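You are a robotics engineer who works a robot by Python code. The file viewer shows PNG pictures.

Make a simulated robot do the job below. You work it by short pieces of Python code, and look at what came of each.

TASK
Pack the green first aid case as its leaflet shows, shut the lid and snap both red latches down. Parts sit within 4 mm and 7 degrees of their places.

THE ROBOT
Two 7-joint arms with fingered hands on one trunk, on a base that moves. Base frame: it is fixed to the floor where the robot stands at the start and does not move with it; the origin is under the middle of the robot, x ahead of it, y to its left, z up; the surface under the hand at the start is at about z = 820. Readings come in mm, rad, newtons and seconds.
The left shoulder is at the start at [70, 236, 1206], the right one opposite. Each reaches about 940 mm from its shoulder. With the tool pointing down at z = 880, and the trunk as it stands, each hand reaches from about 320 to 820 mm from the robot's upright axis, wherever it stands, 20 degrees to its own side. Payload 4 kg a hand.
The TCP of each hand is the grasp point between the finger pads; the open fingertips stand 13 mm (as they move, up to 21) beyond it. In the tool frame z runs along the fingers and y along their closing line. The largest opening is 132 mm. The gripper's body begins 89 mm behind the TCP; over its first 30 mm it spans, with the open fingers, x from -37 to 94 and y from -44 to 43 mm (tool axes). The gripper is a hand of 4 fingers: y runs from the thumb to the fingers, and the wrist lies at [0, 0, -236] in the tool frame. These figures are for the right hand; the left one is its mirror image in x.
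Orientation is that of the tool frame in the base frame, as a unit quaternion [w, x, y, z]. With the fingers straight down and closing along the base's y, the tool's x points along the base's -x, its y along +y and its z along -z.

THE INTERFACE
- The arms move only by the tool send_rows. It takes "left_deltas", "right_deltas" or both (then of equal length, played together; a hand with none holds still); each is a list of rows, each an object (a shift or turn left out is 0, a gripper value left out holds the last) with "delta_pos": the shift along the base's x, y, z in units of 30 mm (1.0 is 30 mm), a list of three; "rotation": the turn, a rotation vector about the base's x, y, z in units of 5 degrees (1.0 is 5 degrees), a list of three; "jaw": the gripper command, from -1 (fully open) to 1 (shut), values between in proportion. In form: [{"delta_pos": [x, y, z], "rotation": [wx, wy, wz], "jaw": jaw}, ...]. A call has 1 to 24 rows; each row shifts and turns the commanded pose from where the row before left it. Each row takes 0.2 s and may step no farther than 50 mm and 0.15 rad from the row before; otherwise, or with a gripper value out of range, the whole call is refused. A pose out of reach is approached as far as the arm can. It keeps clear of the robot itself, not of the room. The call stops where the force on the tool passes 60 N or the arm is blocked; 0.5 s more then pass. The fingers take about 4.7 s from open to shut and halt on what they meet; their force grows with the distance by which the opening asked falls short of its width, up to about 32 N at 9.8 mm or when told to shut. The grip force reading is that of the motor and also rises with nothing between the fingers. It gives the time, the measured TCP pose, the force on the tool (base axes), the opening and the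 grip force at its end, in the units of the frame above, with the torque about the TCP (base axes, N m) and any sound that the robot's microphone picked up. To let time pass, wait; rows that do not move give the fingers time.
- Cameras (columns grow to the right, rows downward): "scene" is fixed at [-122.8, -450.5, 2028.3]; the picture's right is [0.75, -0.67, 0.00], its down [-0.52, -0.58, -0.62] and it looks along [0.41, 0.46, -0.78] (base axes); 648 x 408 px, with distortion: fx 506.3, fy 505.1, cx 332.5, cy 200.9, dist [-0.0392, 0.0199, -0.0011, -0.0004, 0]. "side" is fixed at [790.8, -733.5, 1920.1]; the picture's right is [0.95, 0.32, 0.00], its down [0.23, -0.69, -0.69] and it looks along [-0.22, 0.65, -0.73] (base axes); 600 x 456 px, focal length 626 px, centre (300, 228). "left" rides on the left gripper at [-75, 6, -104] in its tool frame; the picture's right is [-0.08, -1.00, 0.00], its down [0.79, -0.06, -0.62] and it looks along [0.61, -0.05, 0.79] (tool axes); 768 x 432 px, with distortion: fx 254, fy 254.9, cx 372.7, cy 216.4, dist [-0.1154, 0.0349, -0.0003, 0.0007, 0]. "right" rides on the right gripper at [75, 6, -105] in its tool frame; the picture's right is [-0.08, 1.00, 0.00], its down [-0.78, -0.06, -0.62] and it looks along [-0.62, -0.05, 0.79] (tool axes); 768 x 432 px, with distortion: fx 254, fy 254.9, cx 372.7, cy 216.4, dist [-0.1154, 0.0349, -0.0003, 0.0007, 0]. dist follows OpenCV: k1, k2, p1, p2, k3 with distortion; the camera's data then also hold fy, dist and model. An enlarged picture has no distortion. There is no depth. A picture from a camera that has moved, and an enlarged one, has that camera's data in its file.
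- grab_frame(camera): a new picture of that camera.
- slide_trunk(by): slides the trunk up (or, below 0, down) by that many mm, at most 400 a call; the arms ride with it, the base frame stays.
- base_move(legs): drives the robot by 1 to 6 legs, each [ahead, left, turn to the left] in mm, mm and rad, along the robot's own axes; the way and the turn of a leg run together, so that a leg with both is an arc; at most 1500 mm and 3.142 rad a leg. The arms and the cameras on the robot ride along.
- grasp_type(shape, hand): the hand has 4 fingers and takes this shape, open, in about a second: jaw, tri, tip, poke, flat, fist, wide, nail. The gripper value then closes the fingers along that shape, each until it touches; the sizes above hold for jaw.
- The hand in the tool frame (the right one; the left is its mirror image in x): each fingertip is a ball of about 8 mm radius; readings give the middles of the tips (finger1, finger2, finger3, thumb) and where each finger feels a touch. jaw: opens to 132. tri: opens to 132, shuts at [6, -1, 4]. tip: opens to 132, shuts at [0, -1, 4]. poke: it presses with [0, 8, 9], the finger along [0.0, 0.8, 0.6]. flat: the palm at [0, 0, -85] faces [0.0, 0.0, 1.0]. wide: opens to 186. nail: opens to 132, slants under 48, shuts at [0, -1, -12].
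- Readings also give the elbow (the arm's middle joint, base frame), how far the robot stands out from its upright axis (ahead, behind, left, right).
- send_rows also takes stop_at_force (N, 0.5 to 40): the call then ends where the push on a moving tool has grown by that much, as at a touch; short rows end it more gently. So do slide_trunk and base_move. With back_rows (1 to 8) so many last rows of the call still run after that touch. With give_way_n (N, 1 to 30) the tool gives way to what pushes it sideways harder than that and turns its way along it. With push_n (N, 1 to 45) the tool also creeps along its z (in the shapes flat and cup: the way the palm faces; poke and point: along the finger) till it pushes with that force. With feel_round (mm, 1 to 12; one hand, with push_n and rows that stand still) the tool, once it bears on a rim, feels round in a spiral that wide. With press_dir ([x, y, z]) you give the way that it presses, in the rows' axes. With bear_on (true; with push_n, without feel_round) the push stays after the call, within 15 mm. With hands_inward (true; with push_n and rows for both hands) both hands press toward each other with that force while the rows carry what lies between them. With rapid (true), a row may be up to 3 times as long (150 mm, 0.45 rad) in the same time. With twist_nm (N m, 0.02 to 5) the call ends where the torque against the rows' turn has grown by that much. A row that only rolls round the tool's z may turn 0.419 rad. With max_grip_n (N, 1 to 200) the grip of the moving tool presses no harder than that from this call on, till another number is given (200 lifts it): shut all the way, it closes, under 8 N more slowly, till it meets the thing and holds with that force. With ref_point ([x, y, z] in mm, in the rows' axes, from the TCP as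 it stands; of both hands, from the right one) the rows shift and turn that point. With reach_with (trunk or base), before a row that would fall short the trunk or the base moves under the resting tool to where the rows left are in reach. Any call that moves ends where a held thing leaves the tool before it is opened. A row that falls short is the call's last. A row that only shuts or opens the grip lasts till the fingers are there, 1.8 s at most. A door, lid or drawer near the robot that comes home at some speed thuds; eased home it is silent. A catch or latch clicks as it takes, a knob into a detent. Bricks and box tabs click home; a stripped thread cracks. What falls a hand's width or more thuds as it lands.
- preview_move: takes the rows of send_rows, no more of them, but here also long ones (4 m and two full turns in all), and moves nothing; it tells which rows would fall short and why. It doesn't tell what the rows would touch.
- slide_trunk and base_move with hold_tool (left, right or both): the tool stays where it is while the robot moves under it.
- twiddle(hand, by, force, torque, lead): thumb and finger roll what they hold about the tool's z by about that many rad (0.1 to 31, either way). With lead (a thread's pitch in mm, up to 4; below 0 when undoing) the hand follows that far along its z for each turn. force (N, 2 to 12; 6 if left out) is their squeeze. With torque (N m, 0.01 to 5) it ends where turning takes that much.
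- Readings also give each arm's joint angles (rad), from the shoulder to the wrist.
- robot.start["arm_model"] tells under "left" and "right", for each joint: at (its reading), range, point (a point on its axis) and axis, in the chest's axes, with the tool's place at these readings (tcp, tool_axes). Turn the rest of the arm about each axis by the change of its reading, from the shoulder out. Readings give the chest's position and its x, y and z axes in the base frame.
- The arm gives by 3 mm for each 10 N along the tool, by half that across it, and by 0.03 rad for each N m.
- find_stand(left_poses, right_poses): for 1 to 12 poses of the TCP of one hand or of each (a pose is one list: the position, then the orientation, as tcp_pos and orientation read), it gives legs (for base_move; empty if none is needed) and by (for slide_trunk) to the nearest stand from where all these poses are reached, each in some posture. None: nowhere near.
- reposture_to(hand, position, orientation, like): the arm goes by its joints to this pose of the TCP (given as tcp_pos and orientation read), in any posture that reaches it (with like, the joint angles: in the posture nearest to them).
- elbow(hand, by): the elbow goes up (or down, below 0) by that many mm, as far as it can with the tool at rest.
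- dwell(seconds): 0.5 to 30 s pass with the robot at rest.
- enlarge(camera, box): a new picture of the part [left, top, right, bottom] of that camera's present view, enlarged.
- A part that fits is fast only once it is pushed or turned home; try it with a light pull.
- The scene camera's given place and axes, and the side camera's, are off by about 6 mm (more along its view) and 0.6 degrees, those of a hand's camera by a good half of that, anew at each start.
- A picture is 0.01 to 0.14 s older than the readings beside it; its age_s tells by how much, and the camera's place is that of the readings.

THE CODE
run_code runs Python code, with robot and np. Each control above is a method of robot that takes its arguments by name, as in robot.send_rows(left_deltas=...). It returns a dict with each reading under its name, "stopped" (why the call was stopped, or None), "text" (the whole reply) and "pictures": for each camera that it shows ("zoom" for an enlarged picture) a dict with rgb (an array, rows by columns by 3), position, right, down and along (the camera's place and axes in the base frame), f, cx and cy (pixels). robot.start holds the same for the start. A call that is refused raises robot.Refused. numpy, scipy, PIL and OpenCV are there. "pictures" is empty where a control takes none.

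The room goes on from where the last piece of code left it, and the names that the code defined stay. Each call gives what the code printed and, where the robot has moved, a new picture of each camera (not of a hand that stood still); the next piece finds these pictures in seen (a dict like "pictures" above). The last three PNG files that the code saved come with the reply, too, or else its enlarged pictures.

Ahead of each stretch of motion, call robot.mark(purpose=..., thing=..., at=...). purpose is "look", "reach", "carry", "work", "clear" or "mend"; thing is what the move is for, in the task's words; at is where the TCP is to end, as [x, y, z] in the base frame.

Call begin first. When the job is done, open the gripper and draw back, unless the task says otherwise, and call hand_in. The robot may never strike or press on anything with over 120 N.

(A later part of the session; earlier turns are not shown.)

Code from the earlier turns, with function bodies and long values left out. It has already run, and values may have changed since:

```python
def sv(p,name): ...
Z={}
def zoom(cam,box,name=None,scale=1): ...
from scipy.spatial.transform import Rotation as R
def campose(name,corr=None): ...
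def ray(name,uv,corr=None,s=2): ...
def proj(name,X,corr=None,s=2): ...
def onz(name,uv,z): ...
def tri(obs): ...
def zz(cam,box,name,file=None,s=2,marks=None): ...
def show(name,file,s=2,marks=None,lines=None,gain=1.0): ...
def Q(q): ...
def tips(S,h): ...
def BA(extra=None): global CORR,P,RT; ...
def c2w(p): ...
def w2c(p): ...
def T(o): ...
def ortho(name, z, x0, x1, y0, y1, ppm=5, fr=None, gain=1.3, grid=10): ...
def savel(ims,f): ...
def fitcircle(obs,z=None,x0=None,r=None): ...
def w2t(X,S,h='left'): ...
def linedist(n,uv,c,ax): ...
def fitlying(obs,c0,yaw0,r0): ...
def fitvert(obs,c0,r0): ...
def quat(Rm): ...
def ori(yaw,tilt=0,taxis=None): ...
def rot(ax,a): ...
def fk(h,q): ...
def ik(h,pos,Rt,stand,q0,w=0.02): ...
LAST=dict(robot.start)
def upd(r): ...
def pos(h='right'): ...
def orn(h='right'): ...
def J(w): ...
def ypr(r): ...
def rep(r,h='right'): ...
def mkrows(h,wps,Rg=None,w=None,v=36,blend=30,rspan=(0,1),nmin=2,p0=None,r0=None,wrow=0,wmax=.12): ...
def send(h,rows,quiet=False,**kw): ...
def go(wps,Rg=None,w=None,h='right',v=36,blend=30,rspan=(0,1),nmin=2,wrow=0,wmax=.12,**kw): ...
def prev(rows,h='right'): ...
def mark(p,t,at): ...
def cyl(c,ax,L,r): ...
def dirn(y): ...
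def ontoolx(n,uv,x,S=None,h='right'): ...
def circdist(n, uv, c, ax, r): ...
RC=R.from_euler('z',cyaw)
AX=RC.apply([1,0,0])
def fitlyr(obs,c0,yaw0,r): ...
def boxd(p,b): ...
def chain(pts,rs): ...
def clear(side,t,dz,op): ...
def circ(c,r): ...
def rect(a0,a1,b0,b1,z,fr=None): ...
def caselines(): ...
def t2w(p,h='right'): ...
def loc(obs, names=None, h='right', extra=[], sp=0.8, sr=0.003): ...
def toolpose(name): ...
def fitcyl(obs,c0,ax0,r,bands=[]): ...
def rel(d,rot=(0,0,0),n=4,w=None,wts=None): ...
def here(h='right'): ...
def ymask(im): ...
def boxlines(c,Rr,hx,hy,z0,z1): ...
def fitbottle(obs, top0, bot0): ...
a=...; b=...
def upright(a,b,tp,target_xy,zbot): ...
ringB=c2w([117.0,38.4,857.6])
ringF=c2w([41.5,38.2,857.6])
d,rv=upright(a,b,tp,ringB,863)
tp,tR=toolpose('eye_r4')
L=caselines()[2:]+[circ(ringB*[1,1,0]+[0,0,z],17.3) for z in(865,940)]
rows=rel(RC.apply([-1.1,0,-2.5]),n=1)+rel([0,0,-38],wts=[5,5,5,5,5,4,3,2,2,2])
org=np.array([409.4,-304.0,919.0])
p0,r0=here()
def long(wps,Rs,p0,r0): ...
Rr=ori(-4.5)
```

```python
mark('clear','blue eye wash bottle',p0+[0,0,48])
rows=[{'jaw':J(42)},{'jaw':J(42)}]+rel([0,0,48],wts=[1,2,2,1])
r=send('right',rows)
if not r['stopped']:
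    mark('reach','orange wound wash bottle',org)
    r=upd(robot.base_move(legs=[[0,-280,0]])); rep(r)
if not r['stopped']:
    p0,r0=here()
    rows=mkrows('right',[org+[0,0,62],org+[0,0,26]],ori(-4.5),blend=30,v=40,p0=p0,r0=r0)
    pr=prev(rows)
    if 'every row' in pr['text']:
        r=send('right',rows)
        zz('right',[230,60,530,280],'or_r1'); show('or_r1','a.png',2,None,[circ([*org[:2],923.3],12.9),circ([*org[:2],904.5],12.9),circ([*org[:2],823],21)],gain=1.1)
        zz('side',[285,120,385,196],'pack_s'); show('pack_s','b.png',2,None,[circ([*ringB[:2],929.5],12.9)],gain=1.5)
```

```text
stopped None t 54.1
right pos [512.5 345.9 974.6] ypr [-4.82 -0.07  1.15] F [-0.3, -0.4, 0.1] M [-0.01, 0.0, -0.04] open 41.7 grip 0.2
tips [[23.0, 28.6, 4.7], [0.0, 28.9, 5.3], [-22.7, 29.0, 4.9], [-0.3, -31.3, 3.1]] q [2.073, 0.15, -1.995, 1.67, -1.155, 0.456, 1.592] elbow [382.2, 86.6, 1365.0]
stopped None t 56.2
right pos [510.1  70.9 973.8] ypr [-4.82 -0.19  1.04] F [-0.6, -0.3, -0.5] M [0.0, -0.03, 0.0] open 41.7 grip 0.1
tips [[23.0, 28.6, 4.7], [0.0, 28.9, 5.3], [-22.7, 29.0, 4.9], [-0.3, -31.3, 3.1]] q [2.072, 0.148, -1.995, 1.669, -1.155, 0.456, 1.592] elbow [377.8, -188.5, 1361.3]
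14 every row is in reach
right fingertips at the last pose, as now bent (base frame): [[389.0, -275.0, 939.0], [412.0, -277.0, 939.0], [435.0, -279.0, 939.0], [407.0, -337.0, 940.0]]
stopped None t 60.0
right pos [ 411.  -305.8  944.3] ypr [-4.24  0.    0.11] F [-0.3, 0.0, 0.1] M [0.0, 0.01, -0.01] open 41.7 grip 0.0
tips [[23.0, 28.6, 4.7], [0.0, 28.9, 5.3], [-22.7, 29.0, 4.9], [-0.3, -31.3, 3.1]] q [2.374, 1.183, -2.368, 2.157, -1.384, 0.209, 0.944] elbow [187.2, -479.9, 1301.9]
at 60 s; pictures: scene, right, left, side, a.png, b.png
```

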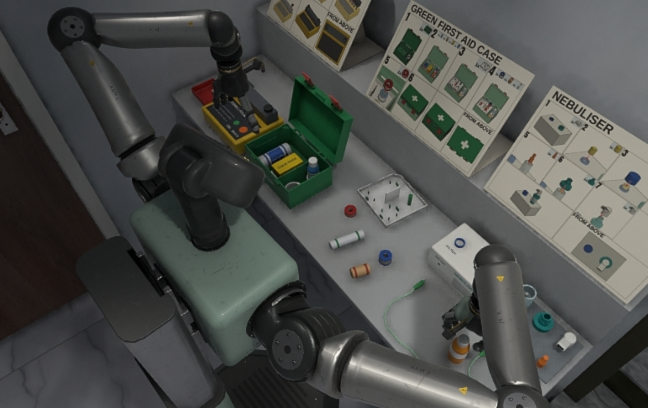

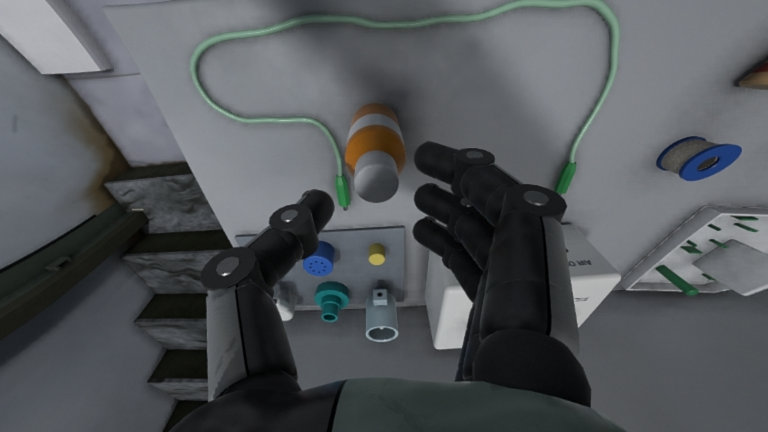

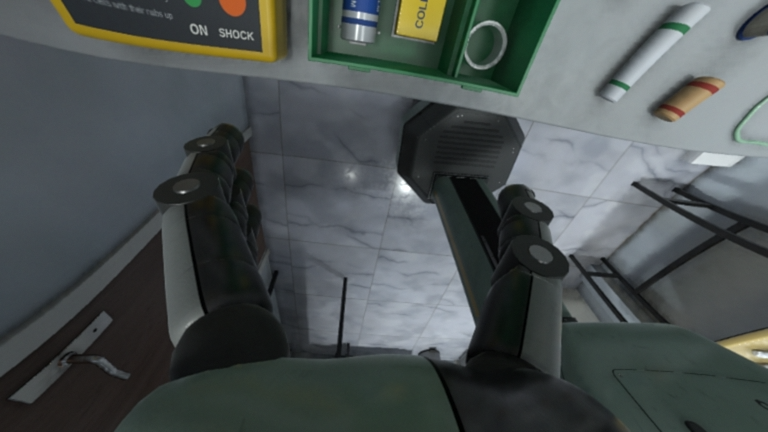

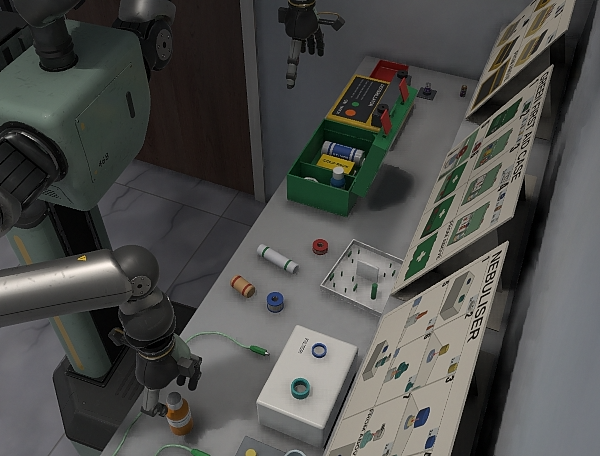

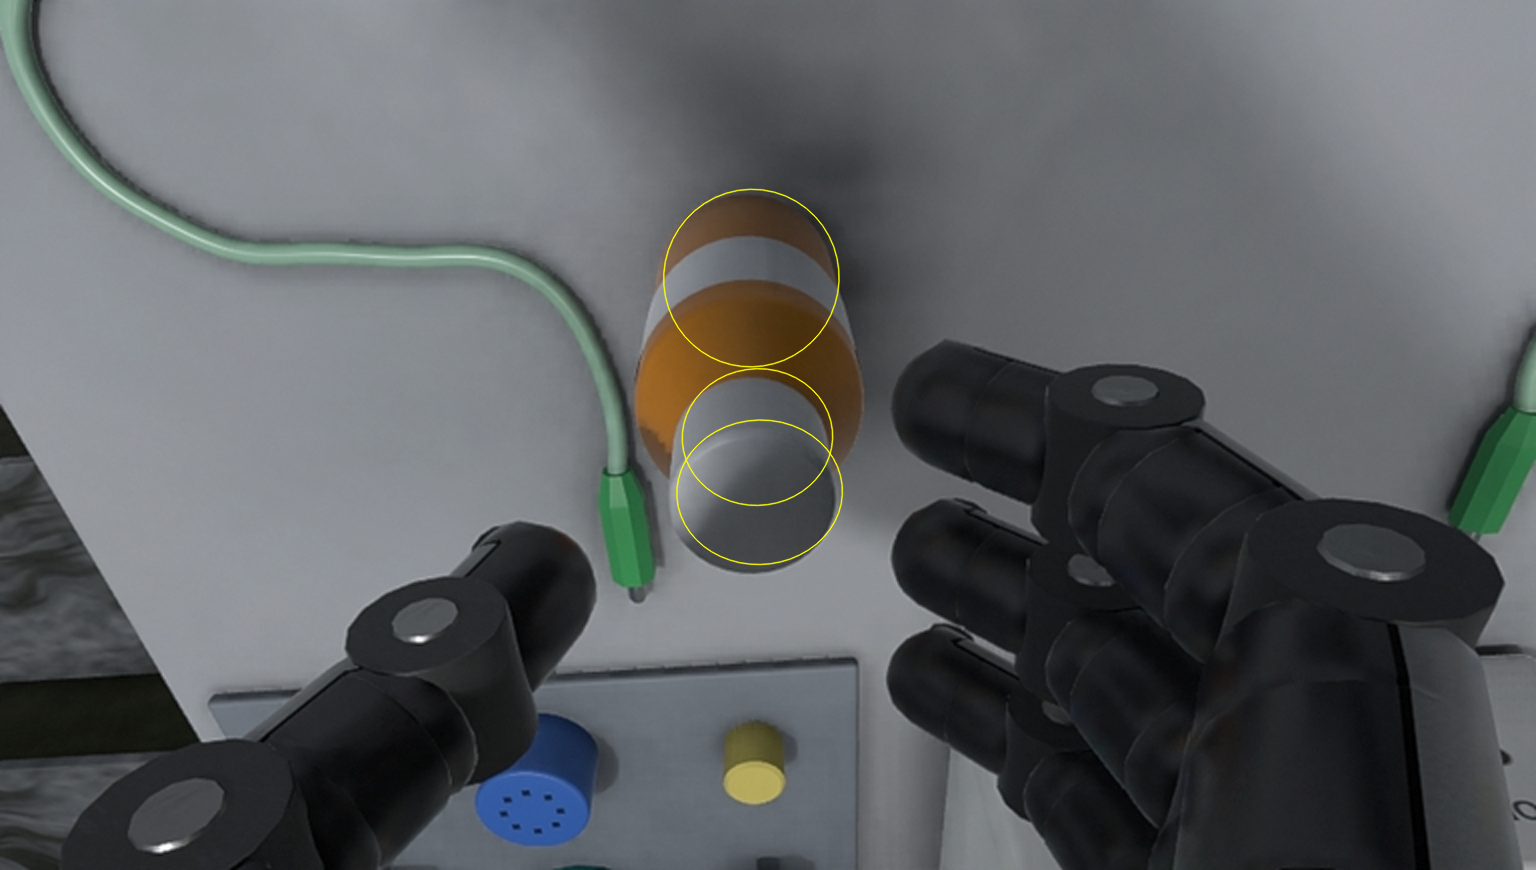

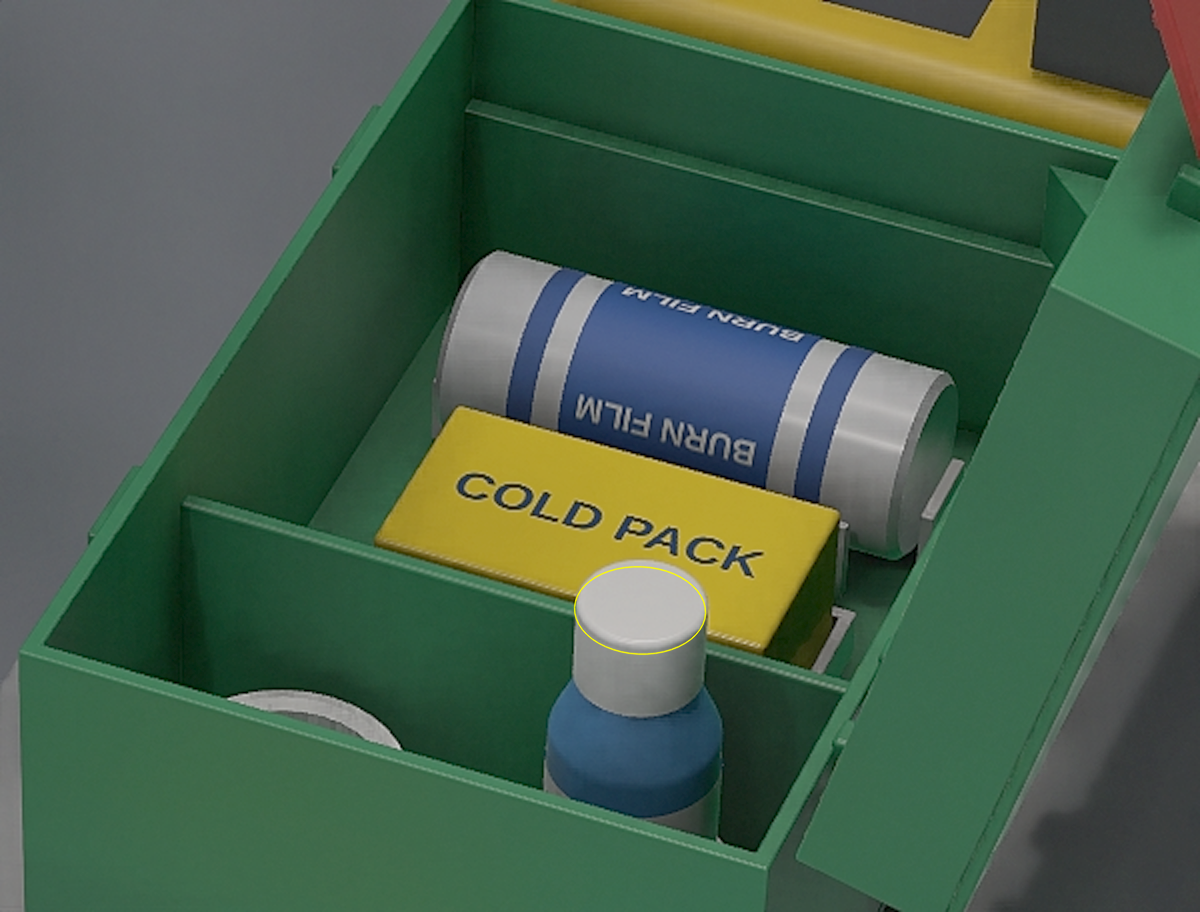

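```python
tp,tR=toolpose('or_r1'); e=onz('or_r1',(753,500),923.3)-onz('or_r1',(760,492),923.3)+org; e[2]=919.3; print(tp,e)
rows=mkrows('right',[e+[0,-.5,0]],ori(-4.5),v=14,p0=tp,r0=tR)+[{'jaw':J(9)},{'jaw':J(9)}]
r=send('right',rows,max_grip_n=12)
zz('right',[230,60,530,280],'or_r2'); show('or_r2','c.png',2,None,None,gain=1.2)
ok=(not r['stopped']) and LAST['right_finger_force']>7 and LAST['right_fingertips'][1][1]-LAST['right_fingertips'][3][1]>35
if ok:
    Rb=ori(-4.5,1.5,AX); tgt=ringF*[1,1,0]+[0,-1,925]
    mark('carry','orange wound wash bottle',tgt)
    p0,r0=here()
    rows=mkrows('right',[p0+[0,0,40],[425,-120,1022],[tgt[0],tgt[1]-280,1022]],Rb,blend=[35,80],rspan=(.1,.9),v=34,p0=p0,r0=r0)
    pr=prev(rows)
    if 'every row' in pr['text']:
        r=send('right',rows)
        if not r['stopped']:
            r=upd(robot.base_move(legs=[[0,280,0]])); rep(r); print(LAST['robot x, y, heading'])
            zz('right',[200,20,600,280],'or_r3'); show('or_r3','a.png',2,None,caselines(),gain=1.6)
            zz('side',[270,115,360,200],'or_s'); show('or_s','b.png',2,list(tips(LAST,'right')),caselines()[2:],gain=1.5)
```

```text
[ 410.14 -306.89  945.93] [ 410.65 -305.28  919.3 ]
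stopped None t 62.2
right pos [ 410.6 -306.1  917.2] ypr [-4.81  0.01  0.23] F [0.7, -0.6, 0.1] M [0.02, 0.01, 0.01] open 19.3 grip 12.3
tips [[23.0, 12.1, 2.5], [-0.3, 20.6, 6.7], [-23.0, 12.1, 3.0], [0.0, -16.9, 2.1]] q [2.306, 1.185, -2.381, 2.152, -1.332, 0.154, 0.953] elbow [190.5, -481.2, 1290.8]
  > left_mean force: [-0.24, -0.01, -0.05]
  > right_mean force: [-0.13, 0.08, 0.26]
  > right_touch: [-, [0.1, 16.2, 5.4], -, [1.8, -10.0, 2.7]]
16 every row is in reach
right fingertips at the last pose, as now bent (base frame): [[417.0, 88.0, 1019.0], [440.0, 96.0, 1016.0], [463.0, 85.0, 1019.0], [437.0, 58.0, 1019.0]]
stopped None t 66.6
right pos [ 440.6   74.6 1021.8] ypr [-4.47 -0.05  1.61] F [-0.2, -1.1, -1.2] M [0.0, 0.02, 0.01] open 13.1 grip 12.3
tips [[22.8, 8.0, 3.1], [0.0, 20.9, 7.1], [-22.9, 8.6, 3.0], [0.1, -16.4, 4.5]] q [2.203, 0.204, -1.894, 1.913, -1.15, 0.51, 1.796] elbow [352.4, -210.2, 1403.9]
  > right_touch: [-, [-0.3, 14.6, 5.4], -, [0.9, -10.2, 4.3]]
stopped None t 69.1
right pos [ 441.9  357.2 1022.2] ypr [-4.24  0.06  1.49] F [0.5, -0.4, -2.0] M [-0.02, 0.0, 0.01] open 13.0 grip 11.8
tips [[22.8, 8.0, 3.1], [0.9, 20.1, 6.0], [-22.9, 8.6, 3.0], [0.1, -16.4, 4.5]] q [2.203, 0.202, -1.894, 1.911, -1.15, 0.511, 1.796] elbow [353.8, 71.1, 1402.4]
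  > right_touch: [-, [0.3, 15.4, 5.8], -, [0.2, -10.2, 3.8]]
[4.5, 352.3, -0.009]
at 69 s; pictures: scene, right, left, side, c.png, a.png, b.png
```

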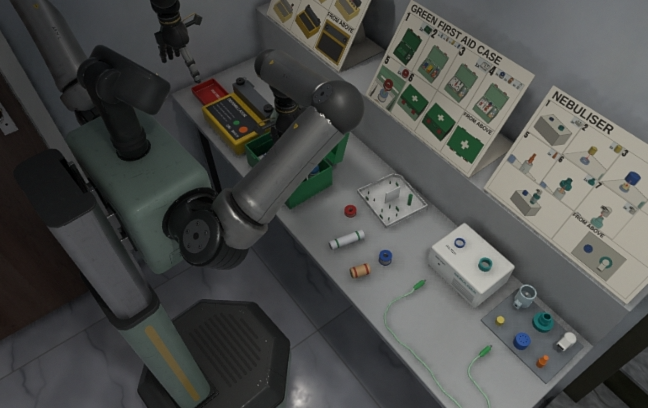

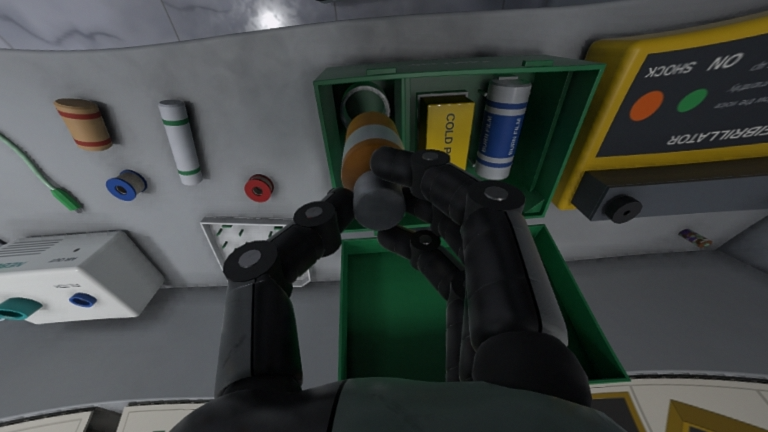

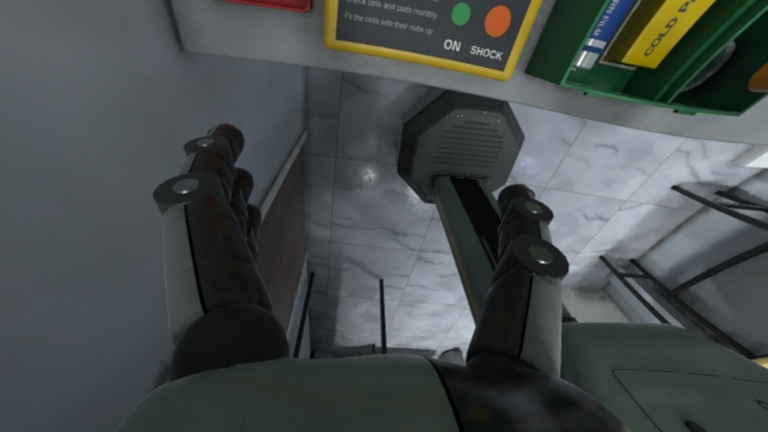

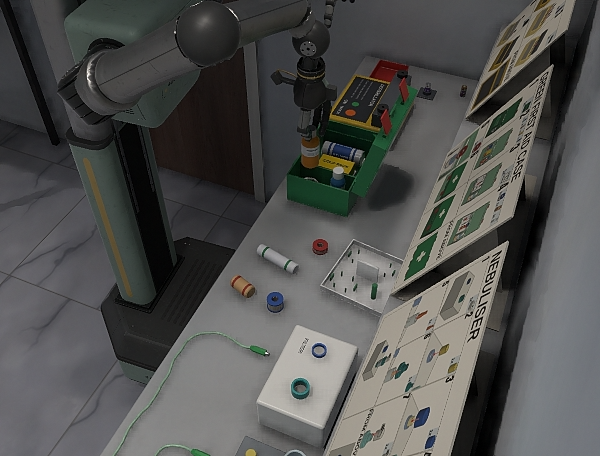

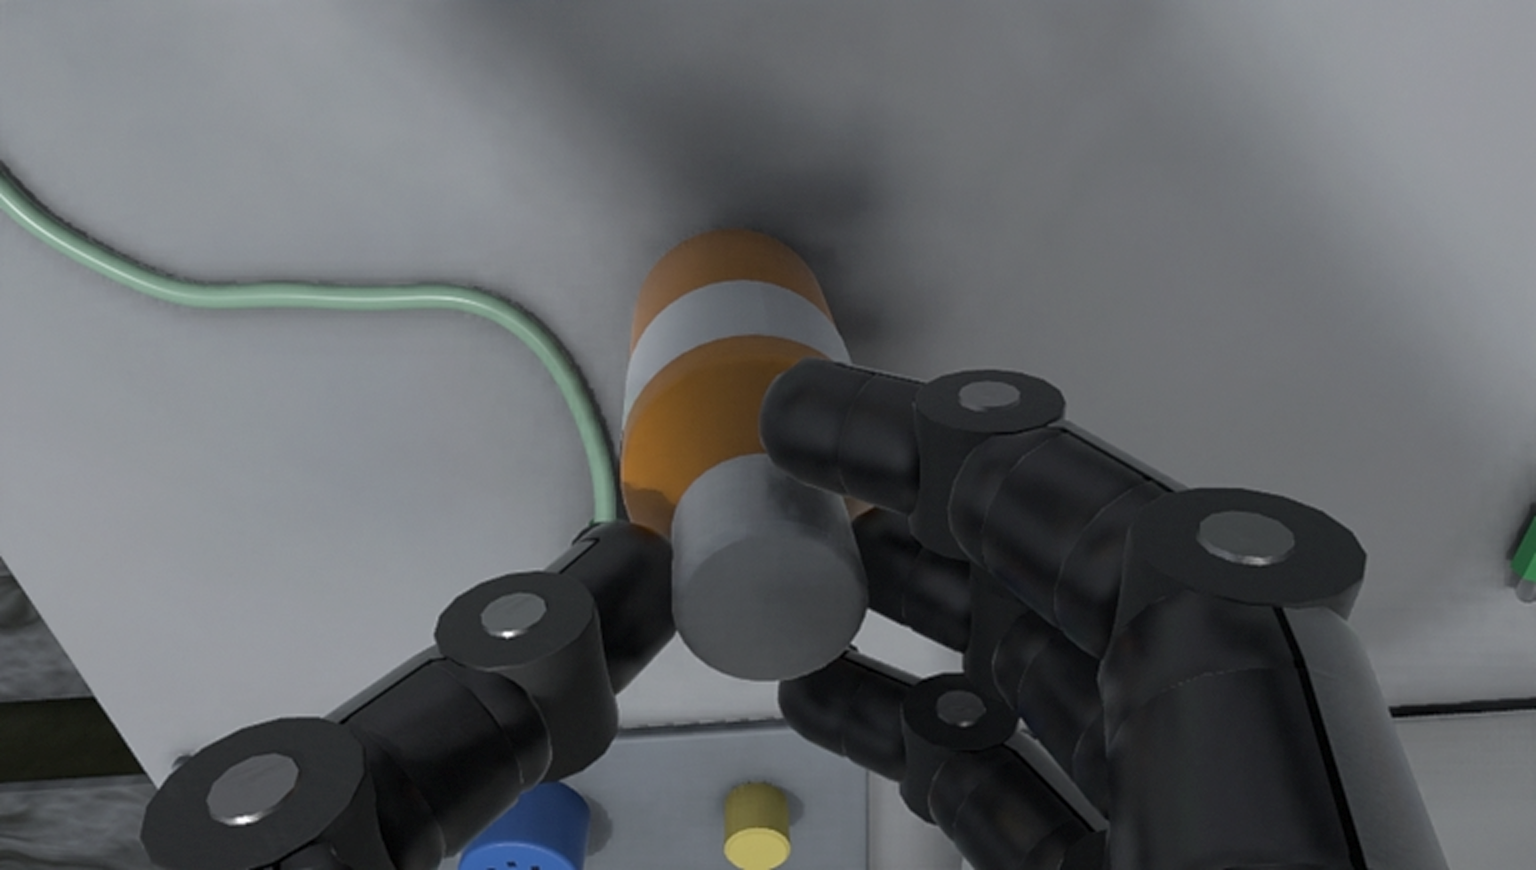

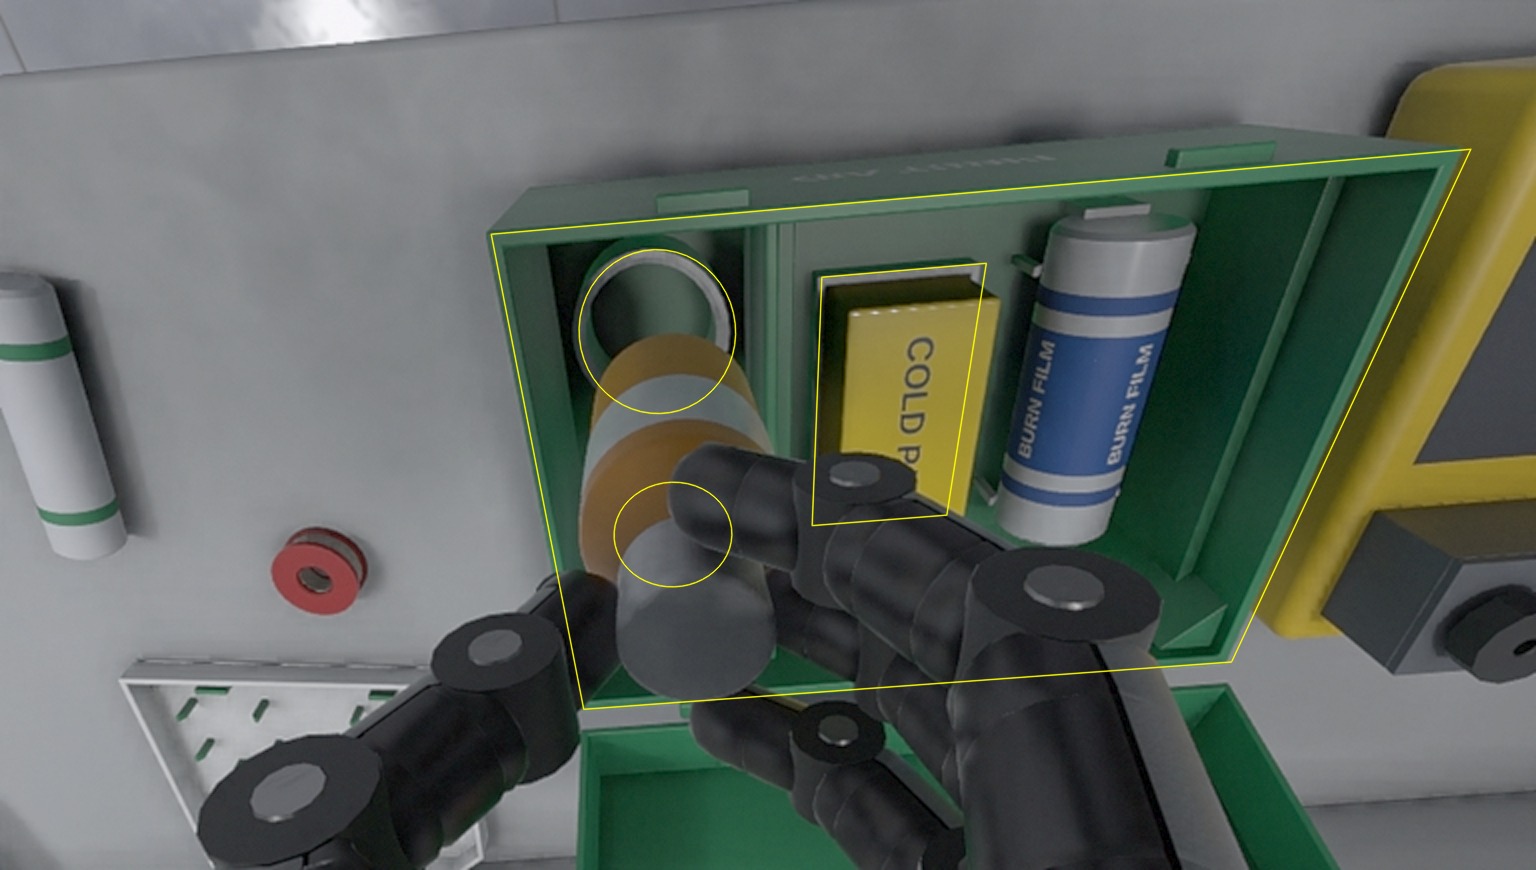

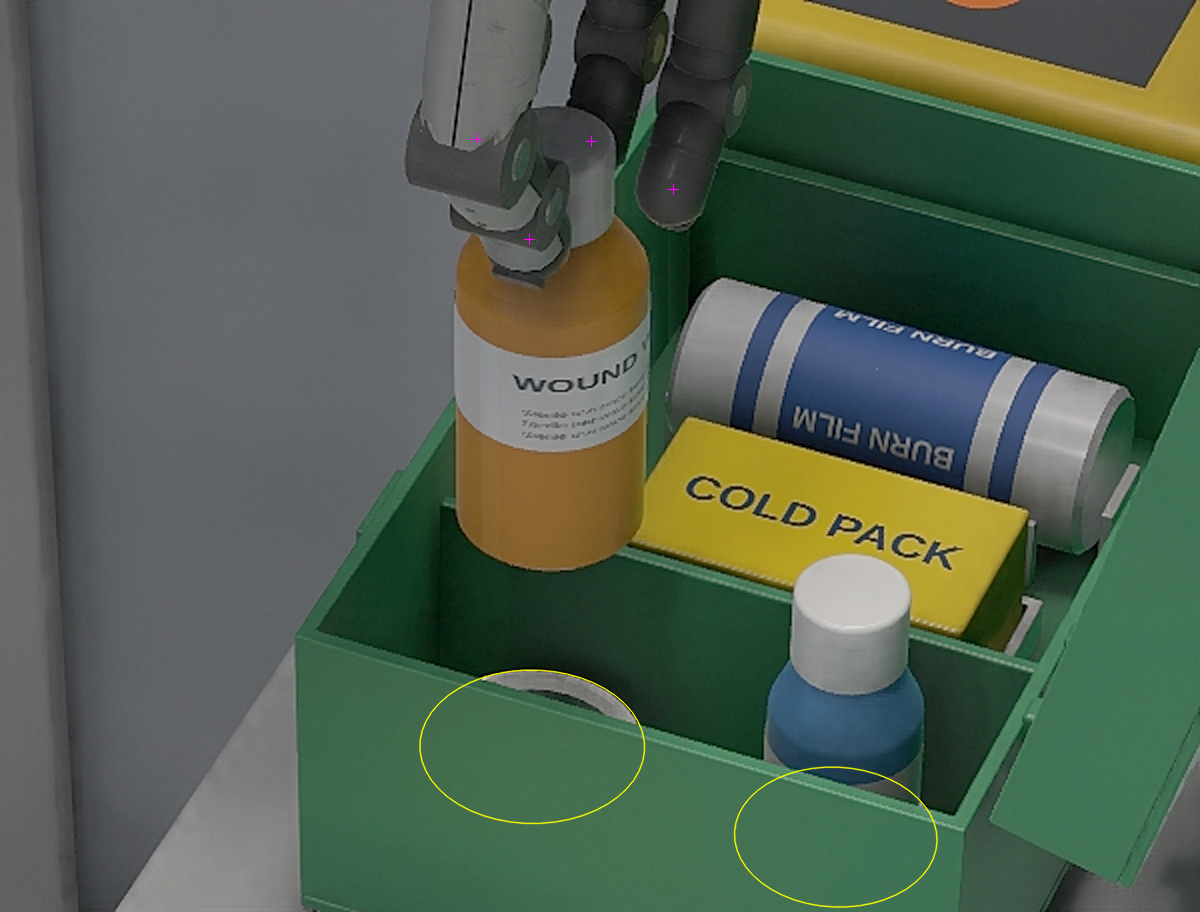

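```python
x=loc([('or_r3',(486,235),'cFR'),('or_r3',(1462,150),'cFL'),('or_r3',(581,711),'cBR'),('or_r3',(1230,663),'cBL'),('or_r3',(315,578),'red'),('or_r3',(119,680),'tFR'),('or_r3',(816,277),'fFR'),('or_r3',(982,264),'fFL')])
xf,e=fitcircle({'or_r3':[(573,325),(590,278),(650,249),(710,276),(732,330),(586,375)]},z=857.6); print(w2c([*xf[:2],857.6]),xf[3],e)
tp,tR=toolpose('or_r3'); print(tp,w2c(tp))
top0=tp+[0,1,4.5]; bot0=top0-[0,0,103.3]; rb=21.2
a,b=fitbottle([('or_r3',(591,420),rb),('or_r3',(581,500),rb),('or_r3',(752,400),rb),('or_r3',(770,440),rb),('or_r3',(696,635),0),('or_s',(456,490),rb),('or_s',(454,320),rb),('or_s',(644,490),rb),('or_s',(650,320),rb),('or_s',(615,180),12.9)],top0,bot0)
print(w2c(a),w2c(b))
ringF=c2w([41.5,38.2,857.6]); d,rv=upright(a,b,tp,(ringF[:2]+xf[:2])/2,863); print(d,rv)
assert np.abs(rv).max()<4 and np.abs(d[:2]).max()<9
r=send('right',rel(d,rv,wts=[1,2.5,3,2.5,1]))
zz('right',[260,40,500,250],'or_r4')
L=caselines()[2:]+[circ(ringF*[1,1,0]+[0,0,z],rb) for z in(865,900,935)]
show('or_r4','a.png',2,None,None,gain=1.8)
zz('side',[275,140,350,200],'or_s'); show('or_s','b.png',2,None,L,gain=1.5)
```

```text
hand error [ 0.17  1.18 -0.19] [0.05 0.05 0.02] res [0.2  0.46 0.44 0.79 1.   0.36 0.57 0.14]
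[ 41.28  38.29 857.6 ] 26.285344959844657 0.2383880150873665
[ 440.52  357.79 1022.09] [  43.77   41.85 1022.09]
res [-0.1 -0.  -0.4  0.3 -0.4 -0.3 -0.1  0.2 -0.3  0.3  0.4]
[  42.32   44.79 1026.59] [ 43.43  43.04 923.29]
[ -1.49  -6.37 -60.33] [ 1.02  0.53 -0.  ]
stopped None t 70.5
right pos [441.1 347.5 961. ] ypr [-4.35  0.2   2.29] F [0.2, -0.1, -0.9] M [0.04, 0.02, -0.01] open 13.0 grip 12.2
tips [[22.8, 8.0, 3.1], [0.9, 20.1, 6.0], [-22.9, 8.6, 3.0], [0.1, -16.4, 4.5]] q [2.086, 0.216, -1.946, 1.95, -1.103, 0.368, 1.805] elbow [375.0, 66.4, 1368.2]
  > right_touch: [-, [-0.7, 14.8, 6.2], -, [1.2, -10.3, 4.0]]
at 70 s; pictures: scene, right, side, a.png, b.png
```

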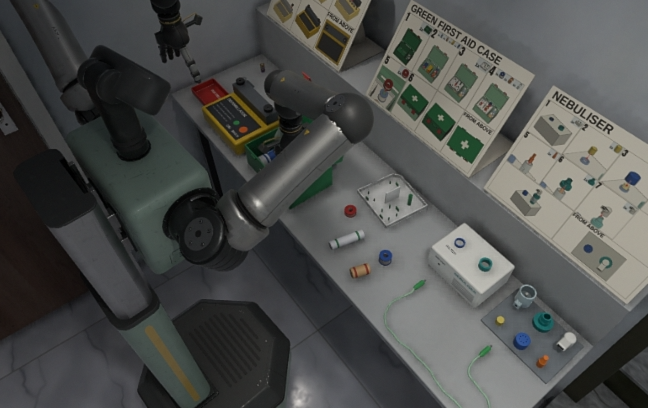

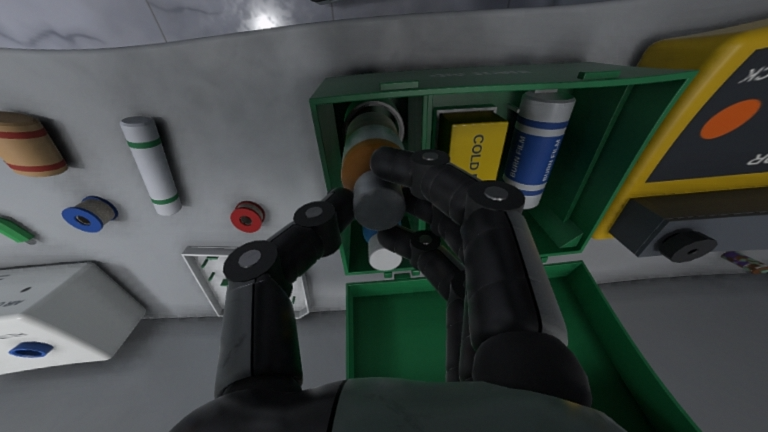

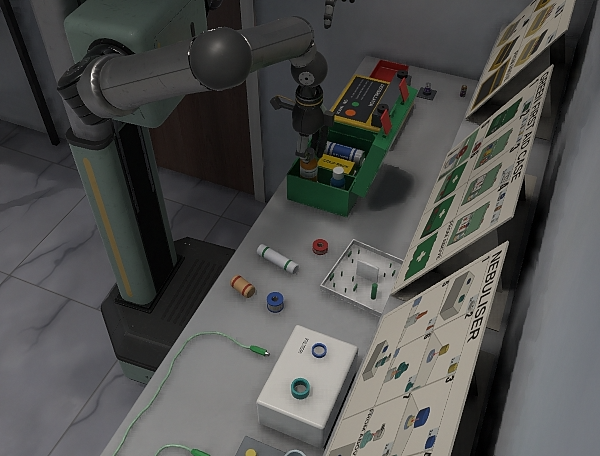

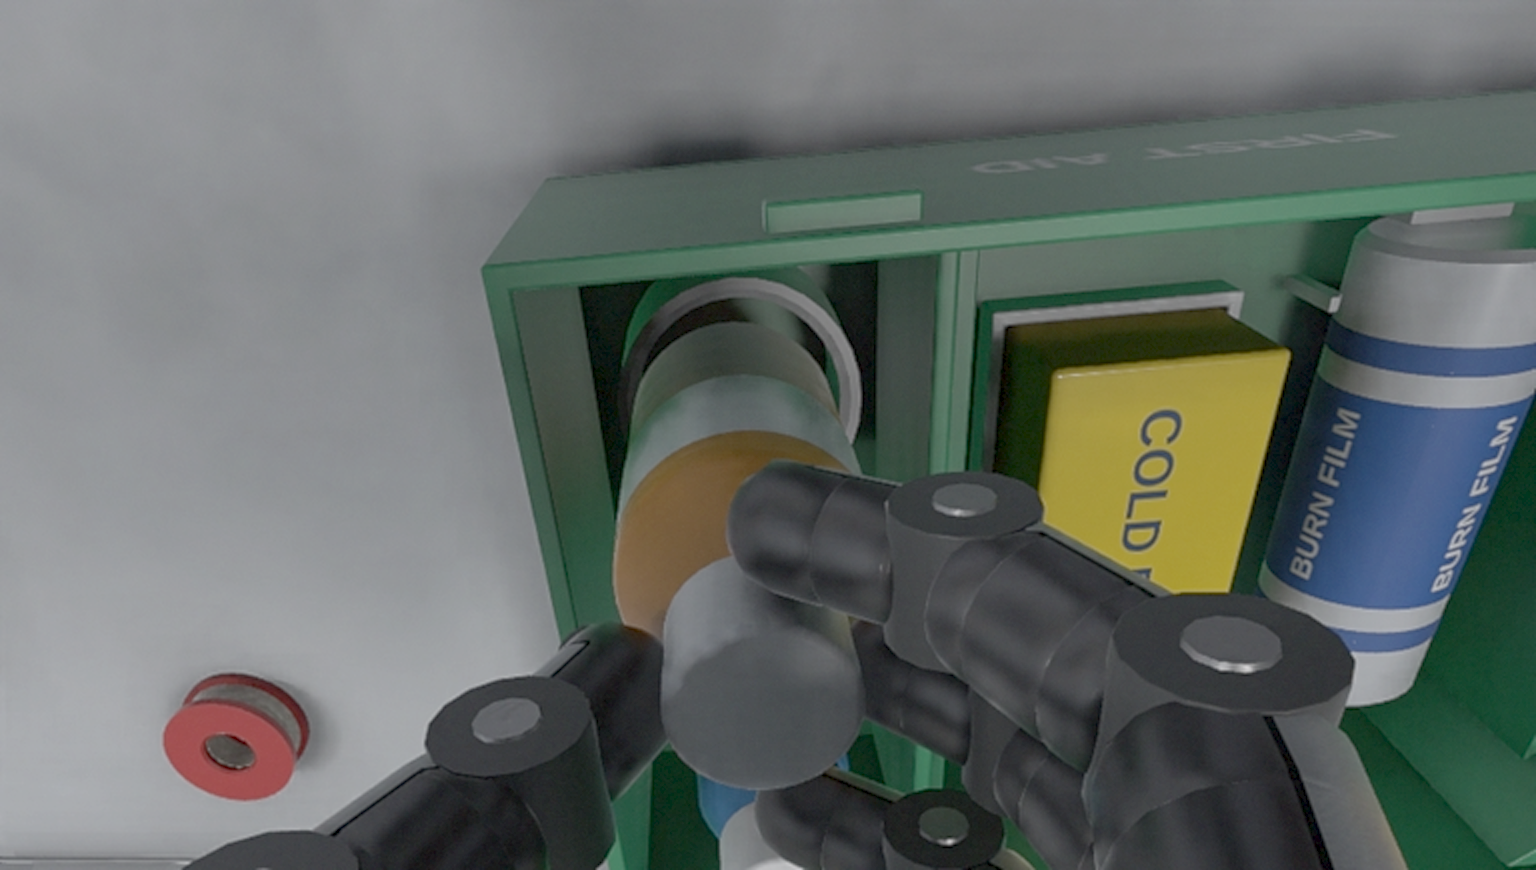

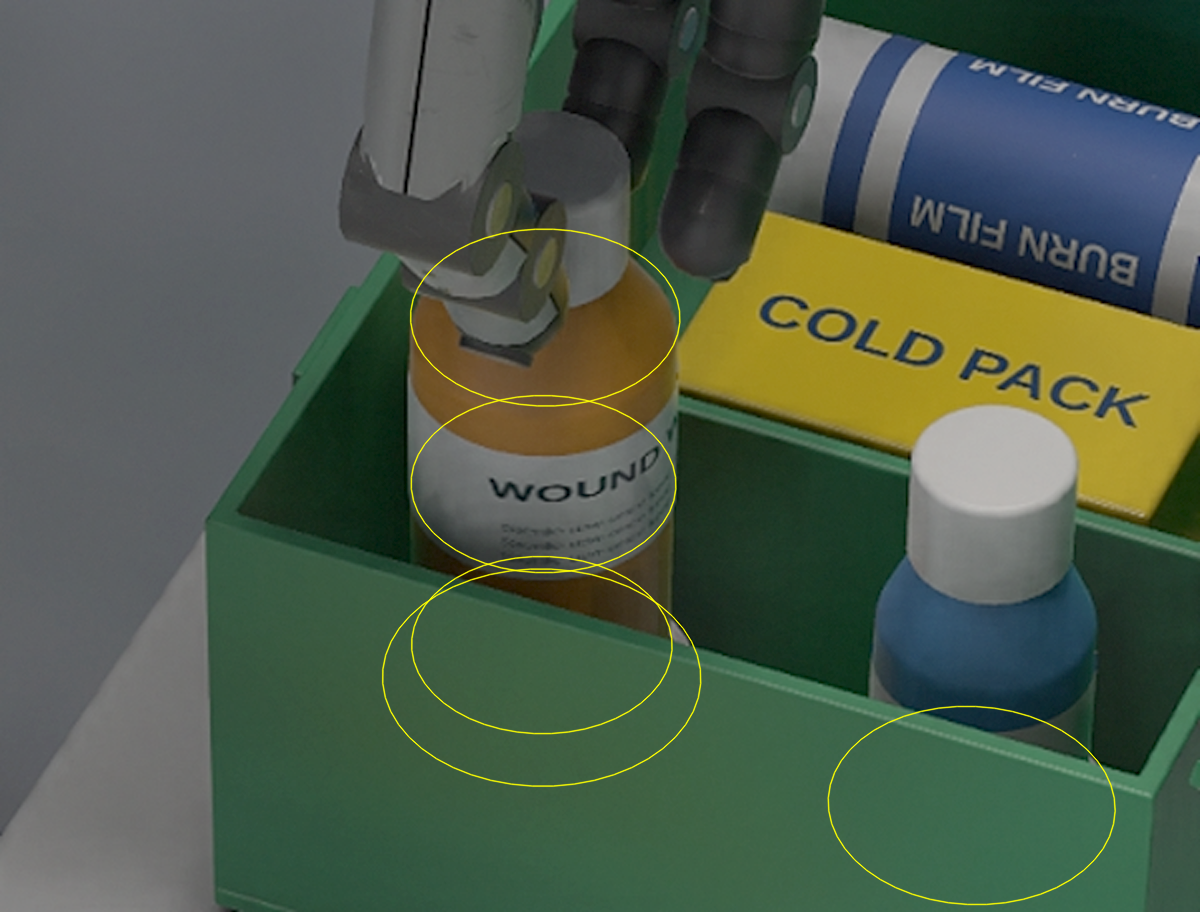

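```python
x=loc([('or_r4',(481,268),'cFR'),('or_r4',(228,752),'red'),('or_r4',(993,312),'fFR'),('or_r4',(1243,291),'fFL'),('or_r4',(1334,304),'pFR')])
xf,e=fitcircle({'or_r4':[(618,400),(645,324),(740,277),(820,305),(862,395),(690,289)]},z=857.6); print(w2c([*xf[:2],857.6]),xf[3],e)
tp,tR=toolpose('or_r4'); top0=tp+[0,1,4.5]; bot0=top0-[0,0,103.3]
a,b=fitbottle([('or_r4',(628,440),rb),('or_r4',(614,550),rb),('or_r4',(834,400),rb),('or_r4',(856,460),rb),('or_r4',(763,708),0),('or_s',(409,550),rb),('or_s',(407,380),rb),('or_s',(672,610),rb),('or_s',(679,380),rb),('or_s',(630,210),12.9)],top0,bot0)
print(w2c(a),w2c(b))
d,rv=upright(a,b,tp,(ringF[:2]+xf[:2])/2,b[2]-2.5); print(d,rv)
assert np.abs(rv).max()<2 and np.abs(d[:2]).max()<4
rows=rel(d,rv,n=1)+rel([0,0,-38],wts=[4,5,5,5,5,4,3,3,2,2])
r=send('right',rows,stop_at_force=3)
zz('right',[260,40,500,250],'or_r5'); show('or_r5','a.png',2,None,None,gain=1.8)
```

```text
hand error [0.09 0.75 0.57] [0.18 0.02 0.15] res [0.28 0.2  0.29 0.19 0.54]
[ 41.49  38.29 857.6 ] 26.07892435330132 0.06525821727413472
res [-0.1 -0.  -0.1  0.  -0.2 -0.1  0.1  0.3  0.   0.2  0.3]
[ 42.31  35.97 966.42] [ 42.12  36.28 863.12]
[-0.63  2.31 -2.49] [-0.18 -0.09  0.  ]
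stopped stopped in row 11 (right hand): the force on the tool changed by as much as was asked; the commanded pose now lies on the row's line, as far along as the tool got t 73.3
right pos [440.1 352.2 924.2] ypr [-4.35  0.2   2.29] F [0.1, -0.5, 0.2] M [-0.02, 0.0, 0.0] open 13.0 grip 12.9
tips [[22.8, 8.0, 3.1], [0.9, 20.1, 6.0], [-22.9, 8.6, 3.0], [0.1, -16.4, 4.5]] q [2.023, 0.187, -1.991, 1.939, -1.063, 0.295, 1.81] elbow [388.1, 73.4, 1348.8]
  > right_touch: [-, [-0.3, 15.4, 5.6], -, [1.2, -9.4, 4.1]]
at 73 s; pictures: scene, right, side, a.png
```

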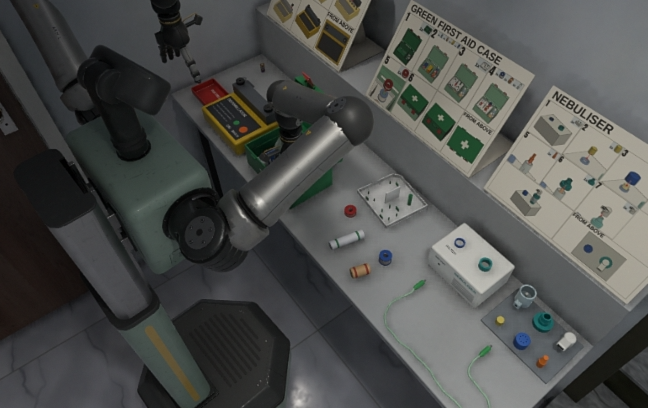

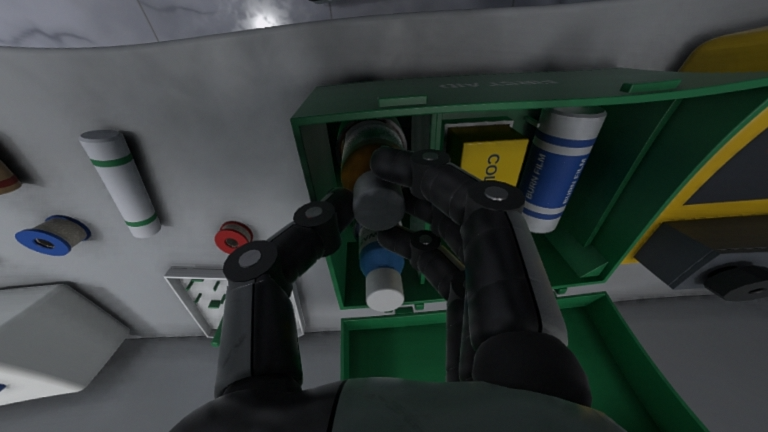

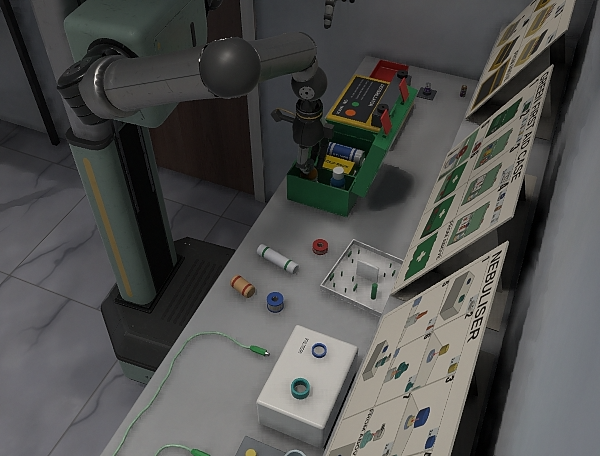

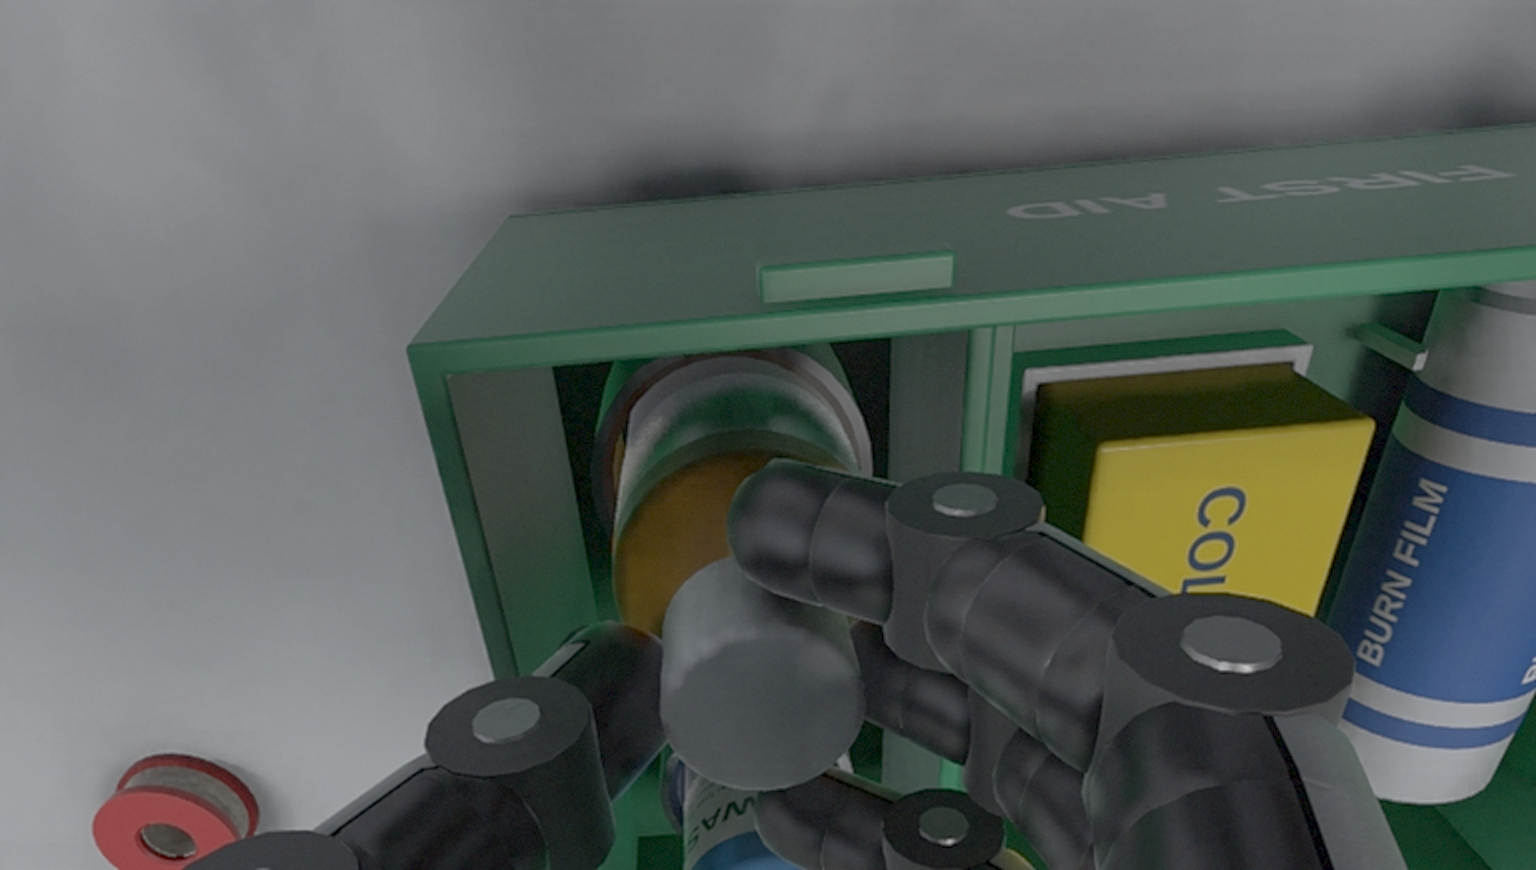

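```python
RT0=R.from_euler('z',-11.63,degrees=True); TC0=(P['tFL']+P['tBR'])/2*[1,1,0]+[0,0,820]
def w2tr(p): return RT0.inv().apply(np.array(p)-TC0)
TF={}
for k,(a,b) in {'wFL':((591,200),(281,316)),'wFR':((526,296),(350,403)),'wBL':((913,338),(541,194)),'wsFL':((513,212),(253,375)),'wsFR':((483,246),(279,404)),'wsBL':((958,404),(610,205)),'wsBR':((928,440),(637,233)),
 'nFL':((417,420),(444,526)),'nFR':((339,535),(525,630)),'nBL':((531,471),(537,480)),'nBR':((454,588),(619,583)),'nsFL':((334,437),(417,591)),'nsFR':((298,483),(450,626)),'nsBL':((571,544),(610,496)),'nsBR':((536,591),(643,531)),
 'hF':((583,298),(493,337)),'hB':((790,388),(657,258)),'hFRb':((561,451),(484,465)),'hBRb':((771,542),(647,385))}.items():
    X,e=tri({'tray_side':a,'tray_scene':b}); TF[k]=w2tr(X); print(k,TF[k],e)
TF['wBR']=w2tr(onz('tray_side',(851,437),820+TF['wBL'][2])); print(TF['wBR'])
for k in['post','tFL','tFR','tBR']: TF[k]=w2tr(P[k]); print(k,TF[k])
print(w2tr(onz('tray_scene',(567,100),836.6)),w2tr(onz('tray_scene',(669,119),836.6)),TC0)
print('post r',fitcircle({'tray_side':[(722,575),(780,570),(751,584)]},z=864.5), fitvert({'tray_side':[(721,590),(709,680),(777,595),(765,680)],'rh_scene':[(905,390),(896,440),(940,395),(931,445)]},[672,94],5))
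print('divider',w2c(onz('pack_r4',(200,407),892.3)),w2c(onz('pack_r4',(1258,312),892.3)),w2c(onz('or_r5',(996,328),892.3)),w2c(onz('case_left',(821,377),892.3)),w2c(onz('case_left',(833,379),892.3)))
print('inner',w2c(onz('case_left',(148,271),908.2)),w2c(onz('case_scene',(625,83),908.2)),w2c(onz('case_scene',(1025,469),908.2)),w2c(onz('case_scene',(256,273),908.2)))
zz('side',[310,230,410,320],'tray_side2'); print(np.abs(Z['tray_side2']['rgb'].astype(int)-Z['tray_side']['rgb']).mean())
show('tray_side2','a.png',2,[TC0+RT0.apply(v) for v in TF.values()])
```

```text
wFL [-48.66  56.44  16.26] [0.2, 0.2]
wFR [-48.65  24.47  15.24] [0.2, 0.2]
wBL [31.36 56.19 16.44] [0.3, 0.3]
wsFL [-63.43  46.61  12.77] [0.2, 0.2]
wsFR [-63.99  33.5   14.57] [0.4, 0.4]
wsBL [46.9  46.81 12.56] [0.0, 0.0]
wsBR [45.99 33.41 14.57] [0.7, 0.7]
nFL [-51.75 -22.    18.71] [0.2, 0.2]
nFR [-51.82 -57.66  17.16] [0.1, 0.1]
nBL [-23.75 -21.85  18.56] [0.3, 0.3]
nBR [-23.78 -57.62  17.02] [0.2, 0.2]
nsFL [-66.6  -32.61  14.54] [0.0, 0.0]
nsFR [-66.75 -47.7   16.06] [1.0, 1.0]
nsBL [ -8.51 -32.29  13.97] [0.0, 0.0]
nsBR [ -8.82 -47.27  15.24] [1.0, 1.0]
hF [-25.14   0.52  52.68] [0.1, 0.1]
hB [24.21  0.58 52.66] [0.0, 0.0]
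hFRb [-25.18  -2.61   4.12] [0.4, 0.4]
hBRb [25.66 -1.66  3.26] [0.2, 0.2]
[31.59 23.32 16.44]
post [ 35.21 -40.25  46.33]
tFL [-75.04  78.69  16.56]
tFR [-75.19 -78.82  16.72]
tBR [ 75.04 -78.69  16.63]
[55.64 79.63 16.6 ] [74.8  60.58 16.6 ] [645.79 140.91 820.  ]
post r (array([671.04,  96.48, 864.5 ,   7.8 ]), np.float64(3.312874472527483e-07)) (array([672.89,  94.5 ,   5.82]), np.float64(0.16779974930386832))
divider [151.81  75.76 892.3 ] [  2.89  75.7  892.3 ] [  8.89  74.92 892.3 ] [  4.23  75.7  892.3 ] [  4.27  72.55 892.3 ]
inner [  3.02 236.55 908.2 ] [155.44 236.29 908.2 ] [155.55   4.2  908.2 ] [  3.1  236.17 908.2 ]
5.315562865497076
at 73 s; pictures: a.png
```

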